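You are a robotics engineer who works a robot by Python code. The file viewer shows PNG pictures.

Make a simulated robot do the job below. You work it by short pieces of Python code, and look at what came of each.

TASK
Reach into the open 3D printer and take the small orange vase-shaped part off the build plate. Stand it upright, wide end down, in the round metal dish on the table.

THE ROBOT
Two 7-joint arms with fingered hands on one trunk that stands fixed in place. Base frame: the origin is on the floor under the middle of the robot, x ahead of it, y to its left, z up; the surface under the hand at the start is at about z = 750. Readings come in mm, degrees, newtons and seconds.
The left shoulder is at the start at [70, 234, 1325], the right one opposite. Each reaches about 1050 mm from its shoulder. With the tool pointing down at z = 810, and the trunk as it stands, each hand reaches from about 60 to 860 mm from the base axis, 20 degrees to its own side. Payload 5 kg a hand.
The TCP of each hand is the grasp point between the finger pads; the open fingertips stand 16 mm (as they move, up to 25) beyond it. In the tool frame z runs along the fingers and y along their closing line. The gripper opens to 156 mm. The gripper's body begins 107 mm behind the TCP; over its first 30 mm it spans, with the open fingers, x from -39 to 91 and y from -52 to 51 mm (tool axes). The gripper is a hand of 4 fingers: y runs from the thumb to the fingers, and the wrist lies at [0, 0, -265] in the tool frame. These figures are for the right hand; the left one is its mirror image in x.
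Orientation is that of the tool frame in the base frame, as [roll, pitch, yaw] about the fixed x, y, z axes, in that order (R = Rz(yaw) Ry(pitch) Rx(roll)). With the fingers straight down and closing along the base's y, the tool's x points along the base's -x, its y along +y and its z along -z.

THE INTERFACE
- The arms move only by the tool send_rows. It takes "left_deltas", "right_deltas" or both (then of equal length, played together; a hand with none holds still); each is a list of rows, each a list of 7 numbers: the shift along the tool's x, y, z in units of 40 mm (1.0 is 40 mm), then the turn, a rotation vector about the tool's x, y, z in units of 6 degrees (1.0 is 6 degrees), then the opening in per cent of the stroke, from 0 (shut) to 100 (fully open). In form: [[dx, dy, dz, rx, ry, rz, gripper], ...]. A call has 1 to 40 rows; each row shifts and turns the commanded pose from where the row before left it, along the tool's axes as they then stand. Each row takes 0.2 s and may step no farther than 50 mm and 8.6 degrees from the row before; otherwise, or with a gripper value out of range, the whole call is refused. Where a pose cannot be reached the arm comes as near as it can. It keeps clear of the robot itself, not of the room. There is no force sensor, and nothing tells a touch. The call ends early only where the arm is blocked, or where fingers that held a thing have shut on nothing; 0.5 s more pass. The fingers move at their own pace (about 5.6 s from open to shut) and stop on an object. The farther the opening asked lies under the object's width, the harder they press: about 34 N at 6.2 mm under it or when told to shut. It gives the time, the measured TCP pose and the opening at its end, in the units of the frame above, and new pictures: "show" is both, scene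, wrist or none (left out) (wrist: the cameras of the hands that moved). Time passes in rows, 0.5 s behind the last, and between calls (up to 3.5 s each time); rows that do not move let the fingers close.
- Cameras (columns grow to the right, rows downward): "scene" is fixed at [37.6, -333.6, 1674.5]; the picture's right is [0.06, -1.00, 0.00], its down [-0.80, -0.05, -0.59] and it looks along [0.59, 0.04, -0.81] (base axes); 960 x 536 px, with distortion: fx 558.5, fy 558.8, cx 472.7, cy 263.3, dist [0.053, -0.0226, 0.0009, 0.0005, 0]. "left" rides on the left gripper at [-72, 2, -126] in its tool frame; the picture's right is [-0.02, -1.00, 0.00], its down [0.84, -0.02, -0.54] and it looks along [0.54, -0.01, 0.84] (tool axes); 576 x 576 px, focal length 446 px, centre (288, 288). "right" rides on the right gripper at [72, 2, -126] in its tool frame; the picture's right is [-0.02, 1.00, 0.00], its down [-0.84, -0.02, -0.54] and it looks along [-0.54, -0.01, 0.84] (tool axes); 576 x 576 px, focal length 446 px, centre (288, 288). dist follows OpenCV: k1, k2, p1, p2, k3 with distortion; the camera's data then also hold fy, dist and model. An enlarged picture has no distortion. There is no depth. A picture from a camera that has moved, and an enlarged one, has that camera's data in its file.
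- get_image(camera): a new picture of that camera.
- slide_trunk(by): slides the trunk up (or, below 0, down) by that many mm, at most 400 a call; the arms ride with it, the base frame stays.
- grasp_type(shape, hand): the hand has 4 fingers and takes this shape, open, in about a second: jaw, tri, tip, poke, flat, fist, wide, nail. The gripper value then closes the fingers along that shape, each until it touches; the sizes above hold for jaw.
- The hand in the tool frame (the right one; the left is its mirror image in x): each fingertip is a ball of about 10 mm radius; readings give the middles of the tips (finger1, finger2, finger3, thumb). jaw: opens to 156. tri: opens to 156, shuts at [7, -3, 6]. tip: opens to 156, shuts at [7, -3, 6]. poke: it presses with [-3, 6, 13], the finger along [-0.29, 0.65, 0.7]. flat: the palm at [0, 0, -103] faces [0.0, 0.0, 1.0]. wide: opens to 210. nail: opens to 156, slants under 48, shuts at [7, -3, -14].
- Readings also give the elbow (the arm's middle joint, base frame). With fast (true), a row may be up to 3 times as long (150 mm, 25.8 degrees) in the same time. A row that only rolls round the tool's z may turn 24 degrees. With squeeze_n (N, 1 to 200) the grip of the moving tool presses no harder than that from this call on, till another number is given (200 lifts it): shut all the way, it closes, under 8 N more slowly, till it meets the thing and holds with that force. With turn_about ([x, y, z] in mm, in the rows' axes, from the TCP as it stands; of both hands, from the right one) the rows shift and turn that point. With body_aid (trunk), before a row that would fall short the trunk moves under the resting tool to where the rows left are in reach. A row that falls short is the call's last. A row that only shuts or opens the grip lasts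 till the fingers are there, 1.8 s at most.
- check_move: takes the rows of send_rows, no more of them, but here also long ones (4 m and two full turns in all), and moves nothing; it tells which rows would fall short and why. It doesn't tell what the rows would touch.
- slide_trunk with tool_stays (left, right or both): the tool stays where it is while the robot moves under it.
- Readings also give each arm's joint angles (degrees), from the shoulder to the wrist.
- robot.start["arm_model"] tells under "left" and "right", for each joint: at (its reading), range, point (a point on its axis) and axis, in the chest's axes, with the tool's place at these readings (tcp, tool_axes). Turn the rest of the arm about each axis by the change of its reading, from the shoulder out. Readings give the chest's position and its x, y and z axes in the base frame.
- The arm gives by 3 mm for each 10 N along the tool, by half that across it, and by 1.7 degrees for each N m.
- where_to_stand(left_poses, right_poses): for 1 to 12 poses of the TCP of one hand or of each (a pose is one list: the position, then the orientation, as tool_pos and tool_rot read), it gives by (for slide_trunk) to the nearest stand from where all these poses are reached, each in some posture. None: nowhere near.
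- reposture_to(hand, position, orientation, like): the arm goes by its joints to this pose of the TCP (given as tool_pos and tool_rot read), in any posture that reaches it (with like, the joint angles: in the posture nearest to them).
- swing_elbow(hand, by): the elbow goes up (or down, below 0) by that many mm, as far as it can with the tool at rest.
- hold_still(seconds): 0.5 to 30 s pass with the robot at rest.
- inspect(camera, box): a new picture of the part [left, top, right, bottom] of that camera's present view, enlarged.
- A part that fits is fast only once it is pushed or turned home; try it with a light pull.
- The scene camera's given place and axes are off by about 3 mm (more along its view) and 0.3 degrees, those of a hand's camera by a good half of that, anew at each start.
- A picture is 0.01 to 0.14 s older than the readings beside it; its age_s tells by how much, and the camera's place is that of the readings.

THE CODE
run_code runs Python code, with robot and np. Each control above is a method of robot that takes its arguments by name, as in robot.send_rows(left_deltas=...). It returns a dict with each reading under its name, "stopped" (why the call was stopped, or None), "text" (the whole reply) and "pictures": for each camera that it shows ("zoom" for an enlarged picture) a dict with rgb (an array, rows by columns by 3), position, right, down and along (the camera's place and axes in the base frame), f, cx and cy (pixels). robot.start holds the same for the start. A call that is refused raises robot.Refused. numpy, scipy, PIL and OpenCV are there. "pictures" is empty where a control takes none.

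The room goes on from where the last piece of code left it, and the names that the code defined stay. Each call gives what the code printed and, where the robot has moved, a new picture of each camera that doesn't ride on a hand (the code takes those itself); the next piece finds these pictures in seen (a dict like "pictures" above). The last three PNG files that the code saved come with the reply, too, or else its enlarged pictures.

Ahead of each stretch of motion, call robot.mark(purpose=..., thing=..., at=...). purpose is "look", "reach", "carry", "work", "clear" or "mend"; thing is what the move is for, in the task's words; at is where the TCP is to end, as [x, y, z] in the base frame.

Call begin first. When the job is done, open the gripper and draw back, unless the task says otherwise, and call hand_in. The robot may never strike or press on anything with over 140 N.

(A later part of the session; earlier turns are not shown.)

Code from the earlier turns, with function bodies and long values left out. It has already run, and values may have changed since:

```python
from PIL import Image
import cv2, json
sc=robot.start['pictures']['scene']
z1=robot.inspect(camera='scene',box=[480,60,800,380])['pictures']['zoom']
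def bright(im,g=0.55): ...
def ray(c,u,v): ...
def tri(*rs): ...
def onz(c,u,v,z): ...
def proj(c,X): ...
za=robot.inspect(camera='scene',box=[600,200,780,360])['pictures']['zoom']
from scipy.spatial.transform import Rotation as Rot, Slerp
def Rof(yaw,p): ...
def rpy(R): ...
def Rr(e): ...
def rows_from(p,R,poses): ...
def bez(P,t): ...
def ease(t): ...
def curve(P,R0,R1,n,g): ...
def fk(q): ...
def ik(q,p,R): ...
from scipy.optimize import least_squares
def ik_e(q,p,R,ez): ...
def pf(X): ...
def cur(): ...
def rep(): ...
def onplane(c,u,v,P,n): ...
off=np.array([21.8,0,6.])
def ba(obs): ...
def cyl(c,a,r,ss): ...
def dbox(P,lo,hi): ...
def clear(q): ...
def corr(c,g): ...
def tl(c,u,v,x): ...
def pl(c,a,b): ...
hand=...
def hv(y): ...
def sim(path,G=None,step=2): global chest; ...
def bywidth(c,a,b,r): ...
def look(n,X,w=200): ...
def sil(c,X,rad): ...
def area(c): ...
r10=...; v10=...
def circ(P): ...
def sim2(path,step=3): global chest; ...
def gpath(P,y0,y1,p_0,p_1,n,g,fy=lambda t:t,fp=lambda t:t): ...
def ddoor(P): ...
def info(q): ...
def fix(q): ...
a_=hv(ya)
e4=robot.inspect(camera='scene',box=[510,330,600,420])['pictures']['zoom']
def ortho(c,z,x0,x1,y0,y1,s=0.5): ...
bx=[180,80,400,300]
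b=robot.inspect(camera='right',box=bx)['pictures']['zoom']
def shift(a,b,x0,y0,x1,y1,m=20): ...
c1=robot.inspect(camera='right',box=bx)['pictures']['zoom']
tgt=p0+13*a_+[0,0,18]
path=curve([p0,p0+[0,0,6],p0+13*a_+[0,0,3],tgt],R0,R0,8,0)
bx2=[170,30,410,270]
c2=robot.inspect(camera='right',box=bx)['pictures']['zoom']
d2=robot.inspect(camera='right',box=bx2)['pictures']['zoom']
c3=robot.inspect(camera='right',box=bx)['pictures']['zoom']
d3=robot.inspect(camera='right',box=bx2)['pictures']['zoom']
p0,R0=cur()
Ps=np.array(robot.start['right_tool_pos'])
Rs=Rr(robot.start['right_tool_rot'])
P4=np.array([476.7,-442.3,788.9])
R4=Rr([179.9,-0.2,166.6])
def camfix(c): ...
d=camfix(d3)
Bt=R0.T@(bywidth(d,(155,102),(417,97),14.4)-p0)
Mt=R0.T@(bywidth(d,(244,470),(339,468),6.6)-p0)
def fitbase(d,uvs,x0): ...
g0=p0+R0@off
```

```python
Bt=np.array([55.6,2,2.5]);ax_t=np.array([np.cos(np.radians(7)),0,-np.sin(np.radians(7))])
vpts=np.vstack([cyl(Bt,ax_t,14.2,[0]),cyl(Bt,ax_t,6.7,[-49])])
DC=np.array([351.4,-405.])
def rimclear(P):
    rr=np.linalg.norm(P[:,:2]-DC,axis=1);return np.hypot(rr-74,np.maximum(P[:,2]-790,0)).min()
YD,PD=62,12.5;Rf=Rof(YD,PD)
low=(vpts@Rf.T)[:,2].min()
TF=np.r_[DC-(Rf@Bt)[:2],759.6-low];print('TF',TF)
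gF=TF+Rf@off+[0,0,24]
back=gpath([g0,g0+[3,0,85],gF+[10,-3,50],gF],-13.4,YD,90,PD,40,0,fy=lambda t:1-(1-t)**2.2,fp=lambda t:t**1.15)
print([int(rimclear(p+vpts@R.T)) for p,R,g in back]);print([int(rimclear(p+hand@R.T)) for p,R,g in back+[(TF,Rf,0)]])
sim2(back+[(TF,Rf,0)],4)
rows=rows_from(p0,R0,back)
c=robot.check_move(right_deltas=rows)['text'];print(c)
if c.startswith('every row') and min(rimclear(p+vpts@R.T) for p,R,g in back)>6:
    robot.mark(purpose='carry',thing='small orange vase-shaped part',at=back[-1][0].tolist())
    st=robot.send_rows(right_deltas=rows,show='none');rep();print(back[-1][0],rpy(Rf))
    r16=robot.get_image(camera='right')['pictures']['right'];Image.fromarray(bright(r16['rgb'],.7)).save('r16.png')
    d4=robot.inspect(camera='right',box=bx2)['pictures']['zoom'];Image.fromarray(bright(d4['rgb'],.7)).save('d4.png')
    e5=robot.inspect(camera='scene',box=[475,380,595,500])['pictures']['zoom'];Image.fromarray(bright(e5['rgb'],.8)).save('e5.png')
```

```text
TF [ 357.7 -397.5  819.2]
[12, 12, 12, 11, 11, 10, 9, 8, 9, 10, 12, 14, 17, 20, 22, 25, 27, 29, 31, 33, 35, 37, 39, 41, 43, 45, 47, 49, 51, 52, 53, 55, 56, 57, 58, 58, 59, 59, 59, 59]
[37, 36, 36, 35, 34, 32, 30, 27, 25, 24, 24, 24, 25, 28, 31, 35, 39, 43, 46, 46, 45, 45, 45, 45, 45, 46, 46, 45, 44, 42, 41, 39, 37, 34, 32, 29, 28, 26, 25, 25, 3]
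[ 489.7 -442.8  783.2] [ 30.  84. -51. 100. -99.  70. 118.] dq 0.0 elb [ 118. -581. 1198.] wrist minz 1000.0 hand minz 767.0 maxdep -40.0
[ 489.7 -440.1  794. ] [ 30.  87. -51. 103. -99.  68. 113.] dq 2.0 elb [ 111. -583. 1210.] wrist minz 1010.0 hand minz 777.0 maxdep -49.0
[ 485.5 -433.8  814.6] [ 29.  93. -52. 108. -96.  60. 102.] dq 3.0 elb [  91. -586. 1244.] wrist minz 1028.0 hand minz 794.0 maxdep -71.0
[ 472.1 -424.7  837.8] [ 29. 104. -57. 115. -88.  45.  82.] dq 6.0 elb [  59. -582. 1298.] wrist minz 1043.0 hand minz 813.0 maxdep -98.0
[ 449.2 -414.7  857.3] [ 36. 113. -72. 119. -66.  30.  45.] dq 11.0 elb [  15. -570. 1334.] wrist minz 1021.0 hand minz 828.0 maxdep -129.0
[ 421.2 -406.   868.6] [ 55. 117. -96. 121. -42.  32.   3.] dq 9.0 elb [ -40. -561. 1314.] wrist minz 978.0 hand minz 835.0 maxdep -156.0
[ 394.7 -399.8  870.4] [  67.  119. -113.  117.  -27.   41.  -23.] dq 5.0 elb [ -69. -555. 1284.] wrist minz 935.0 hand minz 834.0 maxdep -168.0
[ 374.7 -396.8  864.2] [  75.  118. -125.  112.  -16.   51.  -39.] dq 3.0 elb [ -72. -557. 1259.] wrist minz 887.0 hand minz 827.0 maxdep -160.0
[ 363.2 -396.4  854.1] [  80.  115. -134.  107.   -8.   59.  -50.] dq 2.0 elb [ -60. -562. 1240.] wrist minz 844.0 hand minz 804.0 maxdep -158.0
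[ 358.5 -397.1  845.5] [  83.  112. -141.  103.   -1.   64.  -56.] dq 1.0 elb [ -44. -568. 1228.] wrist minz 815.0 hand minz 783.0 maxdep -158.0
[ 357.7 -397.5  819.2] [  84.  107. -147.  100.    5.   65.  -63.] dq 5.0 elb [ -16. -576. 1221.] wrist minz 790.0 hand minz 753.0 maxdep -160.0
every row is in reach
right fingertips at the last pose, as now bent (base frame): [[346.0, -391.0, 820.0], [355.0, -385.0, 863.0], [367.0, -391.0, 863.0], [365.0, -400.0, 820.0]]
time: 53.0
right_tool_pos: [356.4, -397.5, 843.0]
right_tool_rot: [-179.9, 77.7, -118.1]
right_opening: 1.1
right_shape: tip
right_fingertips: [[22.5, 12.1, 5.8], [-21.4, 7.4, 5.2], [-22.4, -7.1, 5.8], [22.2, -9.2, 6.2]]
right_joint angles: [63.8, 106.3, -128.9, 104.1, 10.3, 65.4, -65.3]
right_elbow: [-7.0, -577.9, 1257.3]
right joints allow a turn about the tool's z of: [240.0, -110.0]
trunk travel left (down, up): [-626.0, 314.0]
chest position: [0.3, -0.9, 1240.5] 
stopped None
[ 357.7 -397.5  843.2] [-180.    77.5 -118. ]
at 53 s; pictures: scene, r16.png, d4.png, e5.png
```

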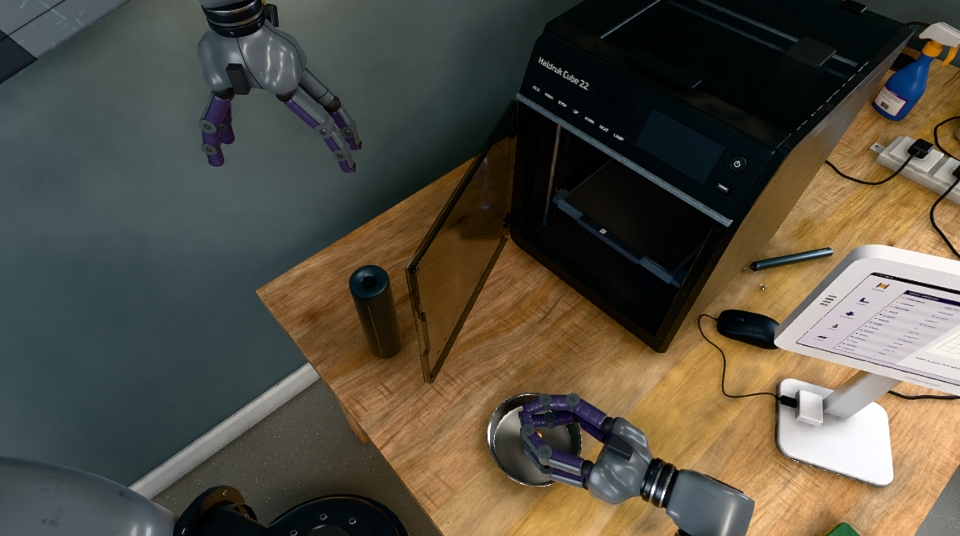

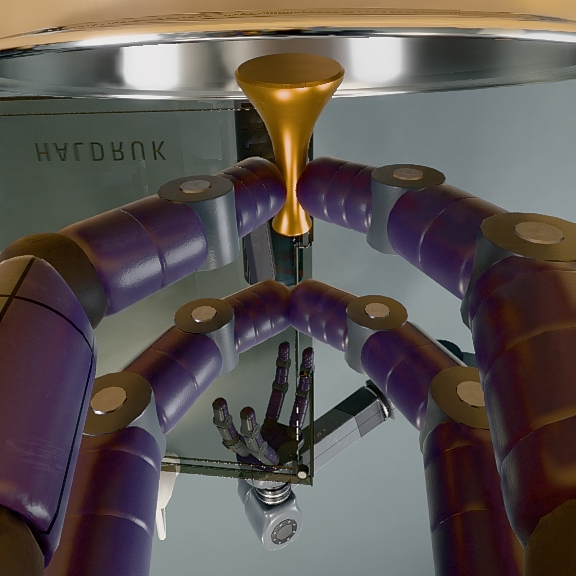

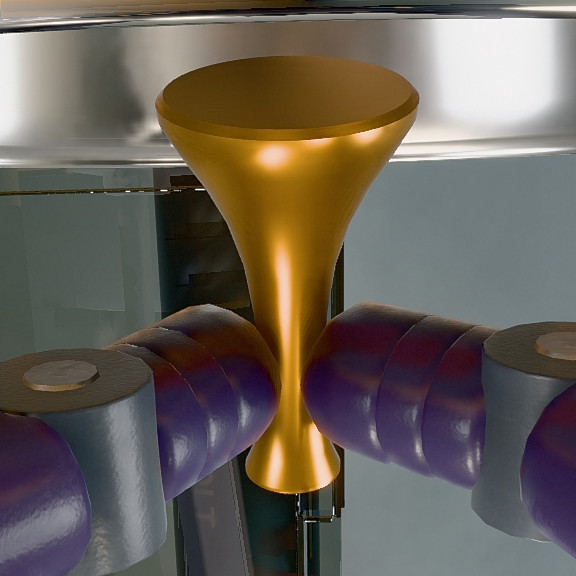

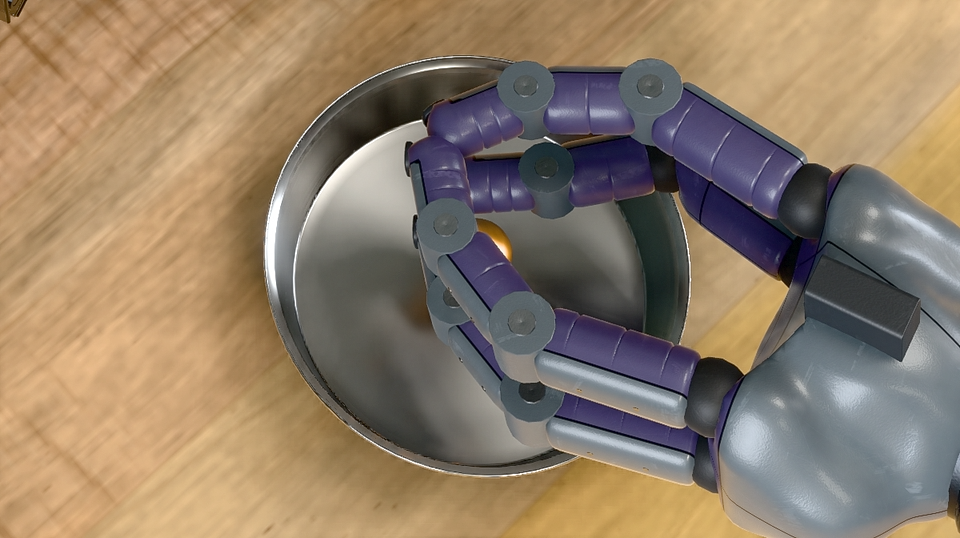

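```python
p0,R0=cur();d=camfix(d4)
fb=fitbase(d,((162,97),(413,89),(288,55.5),(288,128),(200,68),(374,63),(200,119),(374,115)),Bt);print(fb)
c16=camfix(r16);print(c16['position'])
R10=Rr([-179.7,65.1,-149.9])
c10=dict(v10);c10['position']=v10['position']-3*R10[:,2];cr10=dict(r10);cr10['position']=c10['position']
def oncyl(c,u,v,rad,far=True):
    p,dd=ray(c,u,v);w=p[:2]-DC;A=dd[:2]@dd[:2];B=w@dd[:2];t=(-B+(1 if far else -1)*np.sqrt(B*B-A*(w@w-rad*rad)))/A;return p+t*dd
print('rim far',oncyl(d,440,160,73.5),'rim near',oncyl(d,288,19,73.5,False),'r10 rim',oncyl(cr10,280,100,73.5),'r10 floor',oncyl(c10,275,41,63.3))
Bt=fb[0];an=np.radians(fb[1][0]);ax_t=np.array([np.cos(an),0,-np.sin(an)])
print('lowest now',(p0+cyl(Bt,ax_t,13.8,[0])@R0.T)[:,2].min(),'tilt',np.degrees(np.arccos(-(R0@ax_t)[2])))
ld2=robot.inspect(camera='left',box=[480,220,576,316])['pictures']['zoom'];Image.fromarray(bright(ld2['rgb'],.7)).save('ld2.png')
```

```text
(array([57.8,  0.3,  2.6]), array([ 8.4, -0.1]), np.float64(0.1436651740788193))
[ 289.7 -521.9  799.4]
rim far [ 361.2 -332.2  790.6] rim near [ 317.2 -470.1  790.4] r10 rim [ 416.8 -371.4  789.3] r10 floor [ 408.2 -377.1  759.7]
lowest now 781.1208515486544 tilt 20.717746099930064
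at 53 s; pictures: ld2.png
```

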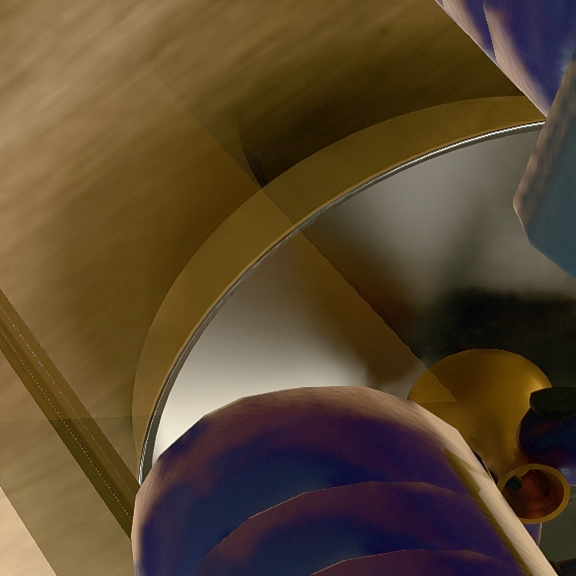

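```python
E=cyl(Bt,ax_t,13.8,[0]);Et=E[(E@R0.T)[:,2].argmin()]
Rn=R0@Rot.from_euler('y',-1.3,degrees=True).as_matrix();print(np.degrees(np.arcsin(-Rn[2,2])))
tgt=p0+R0@Et-[0,0,20.2]-Rn@Et
path=curve([p0,tgt],R0,Rn,10,0)
rows=rows_from(p0,R0,path);c=robot.check_move(right_deltas=rows)['text'];print(c)
if c.startswith('every') and np.degrees(np.arcsin(-Rn[2,2]))<12:
    robot.mark(purpose='carry',thing='small orange vase-shaped part',at=tgt.tolist())
    st=robot.send_rows(right_deltas=rows,show='none');rep();print(tgt)
    d5=robot.inspect(camera='right',box=bx2)['pictures']['zoom'];Image.fromarray(np.hstack([bright(d4['rgb'],.7),bright(d5['rgb'],.7)])).save('d5.png')
    ld3=robot.inspect(camera='left',box=[480,220,576,316])['pictures']['zoom'];Image.fromarray(bright(ld3['rgb'],.7)).save('ld3.png')
    e6=robot.inspect(camera='scene',box=[490,395,580,485])['pictures']['zoom'];Image.fromarray(bright(e6['rgb'],.8)).save('e6.png')
```

```text
10.999981066520725
every row is in reach
right fingertips at the last pose, as now bent (base frame): [[346.0, -391.0, 800.0], [354.0, -387.0, 843.0], [367.0, -393.0, 843.0], [364.0, -401.0, 800.0]]
time: 55.1
right_tool_pos: [355.2, -398.2, 823.3]
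right_tool_rot: [-177.4, 78.5, -115.6]
right_opening: 1.2
right_shape: tip
right_fingertips: [[22.5, 12.1, 5.8], [-21.4, 7.4, 5.2], [-22.4, -7.1, 5.8], [22.2, -9.2, 6.2]]
right_joint angles: [55.9, 101.6, -125.2, 101.6, 16.3, 67.4, -71.2]
right_elbow: [20.1, -581.6, 1250.7]
right joints allow a turn about the tool's z of: [250.0, -100.0]
trunk travel left (down, up): [-626.0, 314.0]
chest position: [-0.0, -0.6, 1240.5] 
stopped None
[ 355.7 -398.7  822.7]
at 55 s; pictures: scene, d5.png, ld3.png, e6.png
```

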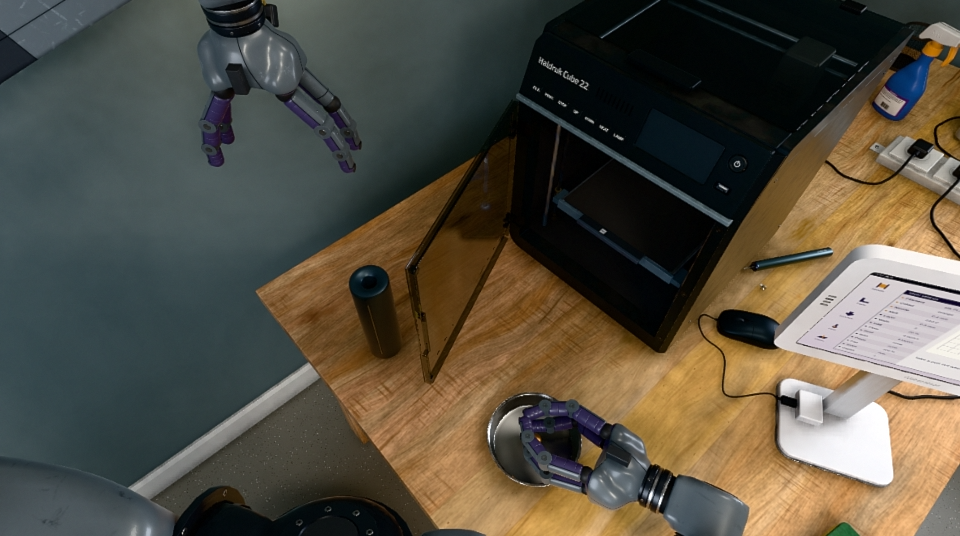

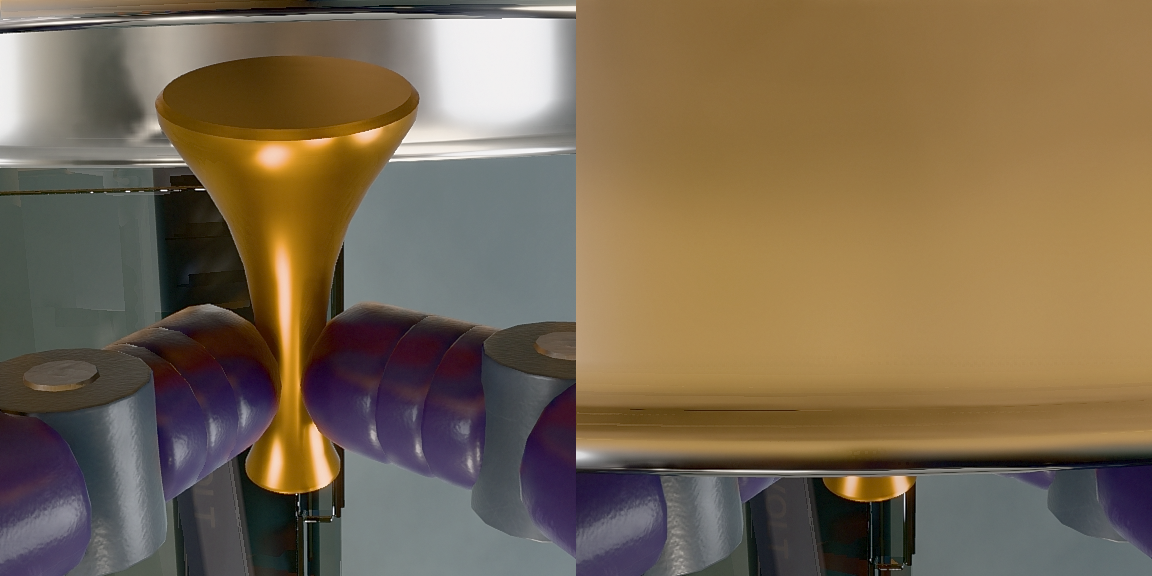

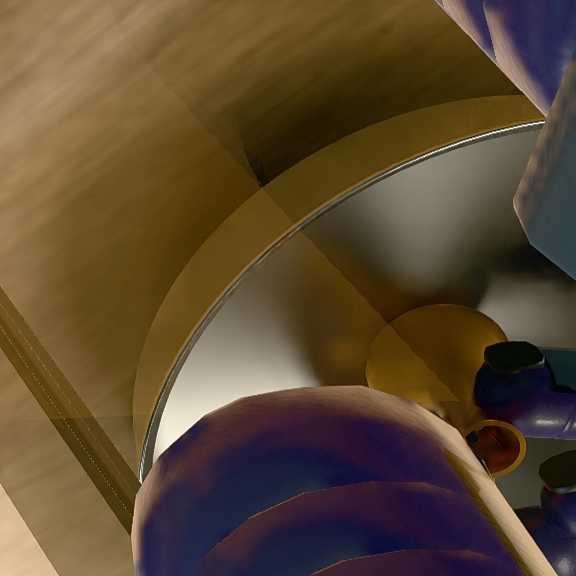

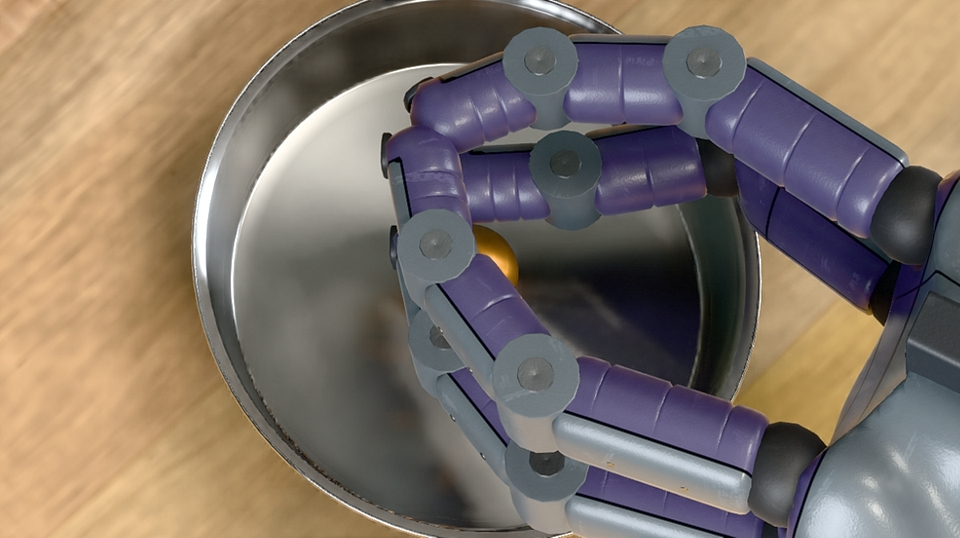

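```python
p0,R0=cur();hd=hv(YD)
path=[(p0-hd*k,R0,g) for k,g in ((1,0),(2,10),(3,10),(3.5,10),(4,24),(4,24),(4,24))]
robot.mark(purpose='clear',thing='small orange vase-shaped part',at=path[-1][0].tolist())
st=robot.send_rows(right_deltas=rows_from(p0,R0,path),show='none');rep()
r17=robot.get_image(camera='right')['pictures']['right'];Image.fromarray(bright(r17['rgb'],.7)).save('r17.png')
ld4=robot.inspect(camera='left',box=[480,220,576,316])['pictures']['zoom'];Image.fromarray(bright(ld4['rgb'],.7)).save('ld4.png')
e7=robot.inspect(camera='scene',box=[490,395,580,485])['pictures']['zoom'];Image.fromarray(bright(e7['rgb'],.8)).save('e7.png')
```

```text
time: 57.0
right_tool_pos: [354.5, -401.9, 822.5]
right_tool_rot: [-178.9, 79.0, -117.0]
right_opening: 38.4
right_shape: tip
right_fingertips: [[21.6, 28.2, 6.3], [-22.1, 28.4, 5.7], [-21.9, -27.8, 6.1], [21.7, -26.9, 6.3]]
right_joint angles: [55.8, 101.2, -125.4, 100.8, 16.7, 68.3, -71.3]
right_elbow: [23.3, -582.5, 1248.0]
right joints allow a turn about the tool's z of: [250.0, -100.0]
trunk travel left (down, up): [-626.0, 314.0]
chest position: [0.5, -0.8, 1240.4] 
stopped None
at 57 s; pictures: scene, r17.png, ld4.png, e7.png
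```

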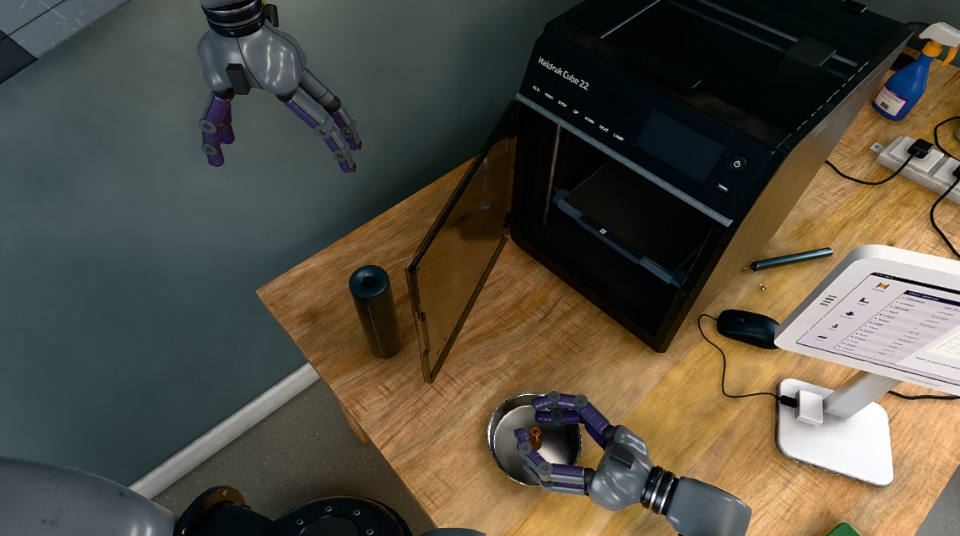

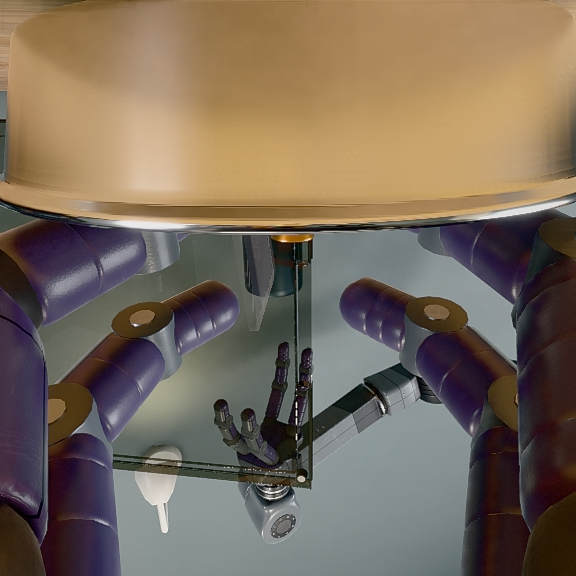

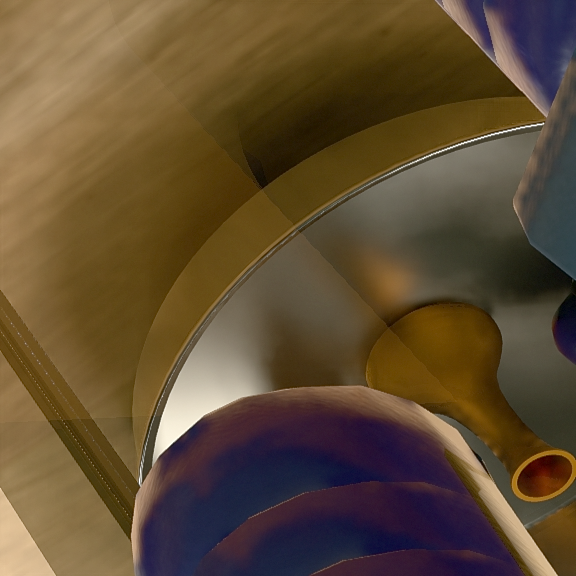

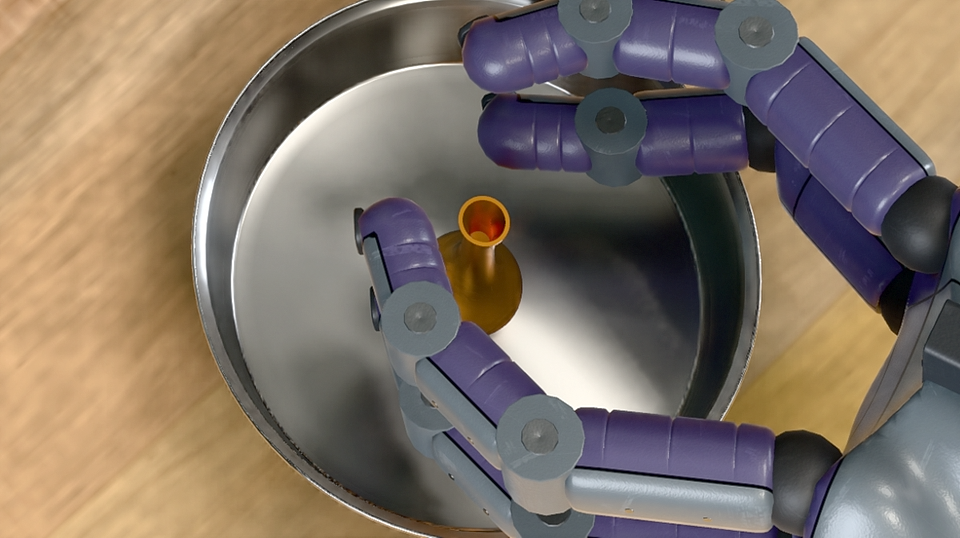

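```python
p0,R0=cur()
tgt=p0-70*hd+[0,0,150]
path=curve([p0,p0+[0,0,90],tgt],R0,Rof(YD,22),20,100)
sim2(path,5)
rows=rows_from(p0,R0,path);c=robot.check_move(right_deltas=rows)['text'];print(c)
if c.startswith('every'):
    robot.mark(purpose='clear',thing='small orange vase-shaped part',at=tgt.tolist())
    st=robot.send_rows(right_deltas=rows,show='none');rep()
    ld5=robot.inspect(camera='left',box=[480,220,576,316])['pictures']['zoom'];Image.fromarray(bright(ld5['rgb'],.7)).save('ld5.png')
    e8=robot.inspect(camera='scene',box=[475,380,595,500])['pictures']['zoom'];Image.fromarray(e8['rgb']).save('e8.png')
    sn=robot.get_image(camera='scene')['pictures']['scene']
    Image.fromarray(np.abs(sn['rgb'].astype(int)-sc['rgb'].astype(int)).sum(2).clip(0,255).astype(np.uint8)).save('diff.png')
    print('mouth',tri(ray(corr(e7,'s'),484,221),ray(corr(ld4,'l'),544,475)),'base',tri(ray(corr(e7,'s'),469,283),ray(corr(ld4,'l'),434,355)))
```

```text
[ 354.5 -401.9  823.8] [  56.  101. -125.  101.   16.   68.  -71.] dq 0.0 elb [  24. -584. 1249.] wrist minz 800.0 hand minz 755.0 maxdep -162.0
[ 353.  -404.8  860. ] [  56.  108. -121.  106.   11.   66.  -65.] dq 2.0 elb [  -8. -577. 1274.] wrist minz 838.0 hand minz 796.0 maxdep -159.0
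[ 343.6 -422.3  916. ] [  54.  118. -113.  111.    3.   66.  -55.] dq 2.0 elb [ -50. -558. 1313.] wrist minz 901.0 hand minz 861.0 maxdep -154.0
[ 328.1 -451.5  959.7] [  52.  126. -106.  112.   -1.   69.  -49.] dq 1.0 elb [ -75. -538. 1344.] wrist minz 955.0 hand minz 913.0 maxdep -147.0
[ 321.6 -463.7  972.5] [  51.  128. -105.  112.   -2.   71.  -48.] dq 0.0 elb [ -81. -532. 1353.] wrist minz 972.0 hand minz 928.0 maxdep -144.0
every row is in reach
right fingertips at the last pose, as now bent (base frame): [[295.0, -452.0, 950.0], [303.0, -438.0, 991.0], [352.0, -464.0, 991.0], [344.0, -479.0, 950.0]]
time: 61.2
right_tool_pos: [320.9, -462.9, 973.1]
right_tool_rot: [180.0, 68.0, -118.2]
right_opening: 155.9
right_shape: tip
right_fingertips: [[22.5, 86.7, 6.1], [-21.9, 87.9, 6.1], [-21.8, -88.2, 7.1], [21.4, -87.9, 6.5]]
right_joint angles: [50.8, 127.8, -104.6, 111.8, -1.5, 70.6, -48.0]
right_elbow: [-82.6, -532.7, 1353.4]
right joints allow a turn about the tool's z of: [260.0, -160.0]
trunk travel left (down, up): [-626.0, 314.0]
chest position: [0.3, -0.8, 1240.6] 
stopped None
mouth (array([ 350.8, -405.2,  812.1]), [0.3, 0.3]) base (array([ 351.1, -405.4,  763.8]), [0.2, 0.2])
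at 61 s; pictures: scene, ld5.png, e8.png, diff.png
```

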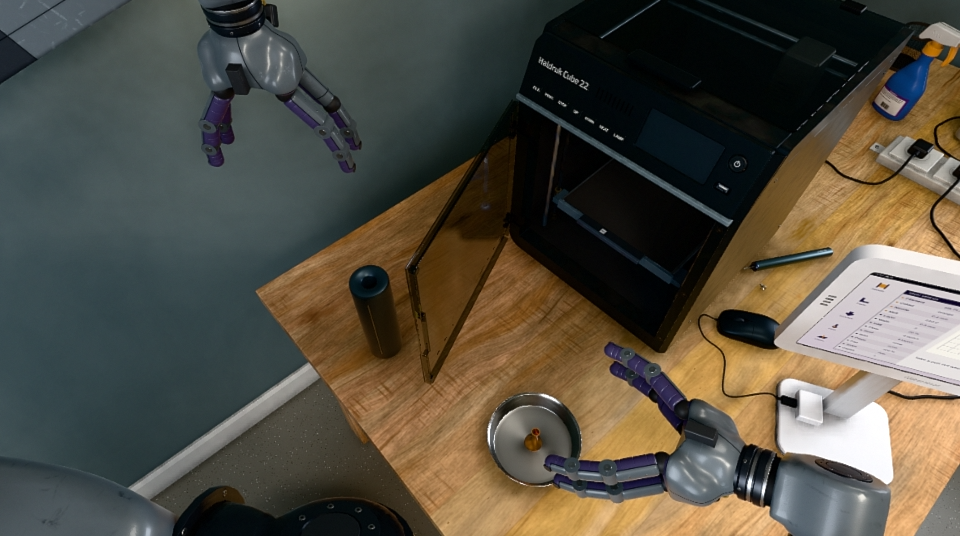

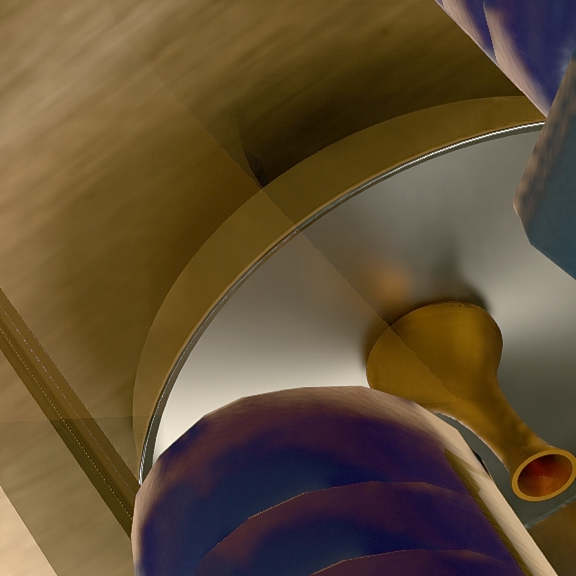

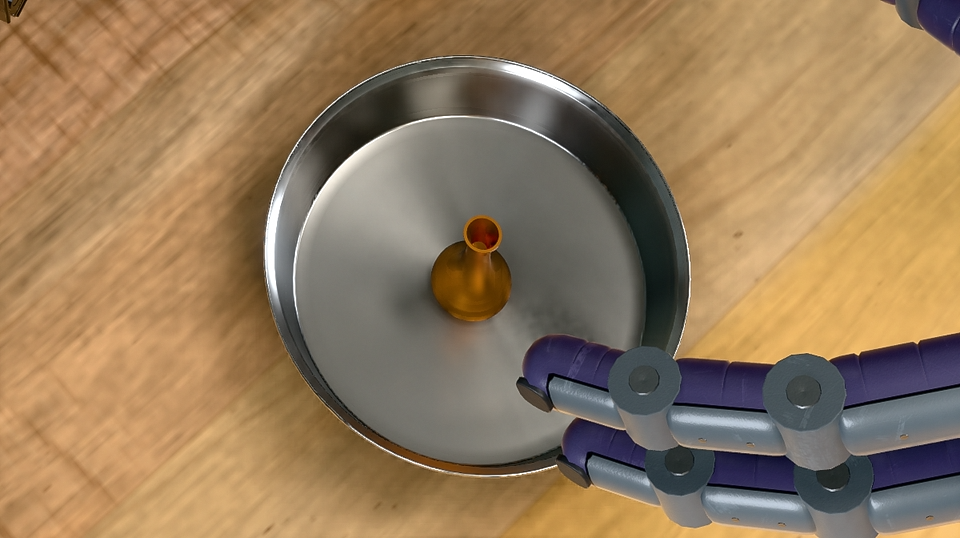

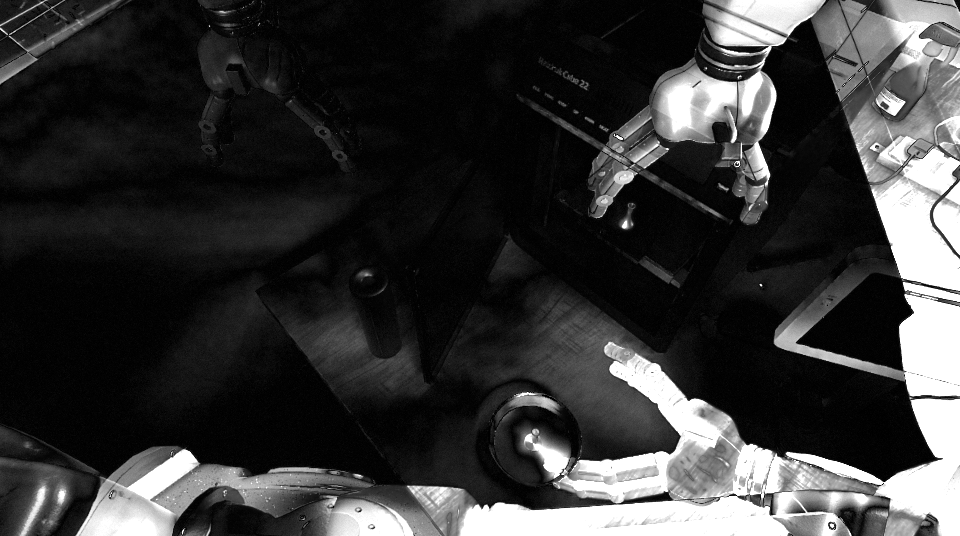

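```python
za2=robot.inspect(camera='scene',box=[600,200,780,360])['pictures']['zoom']
Image.fromarray(cv2.resize(np.hstack([za['rgb'][200:340,640:800],za2['rgb'][200:340,640:800]]),None,fx=3,fy=3,interpolation=cv2.INTER_CUBIC)).save('screw.png')
```

```text
at 61 s; pictures: screw.png
```

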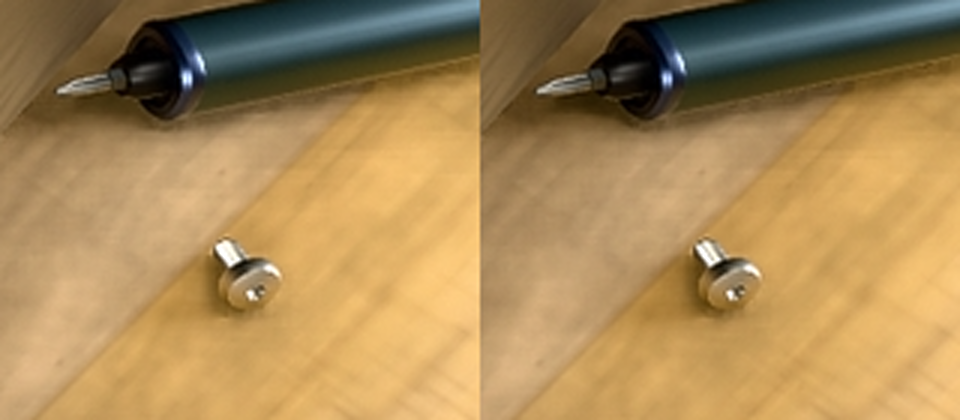

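Request:
hand_in()

```text
Handed in.
```

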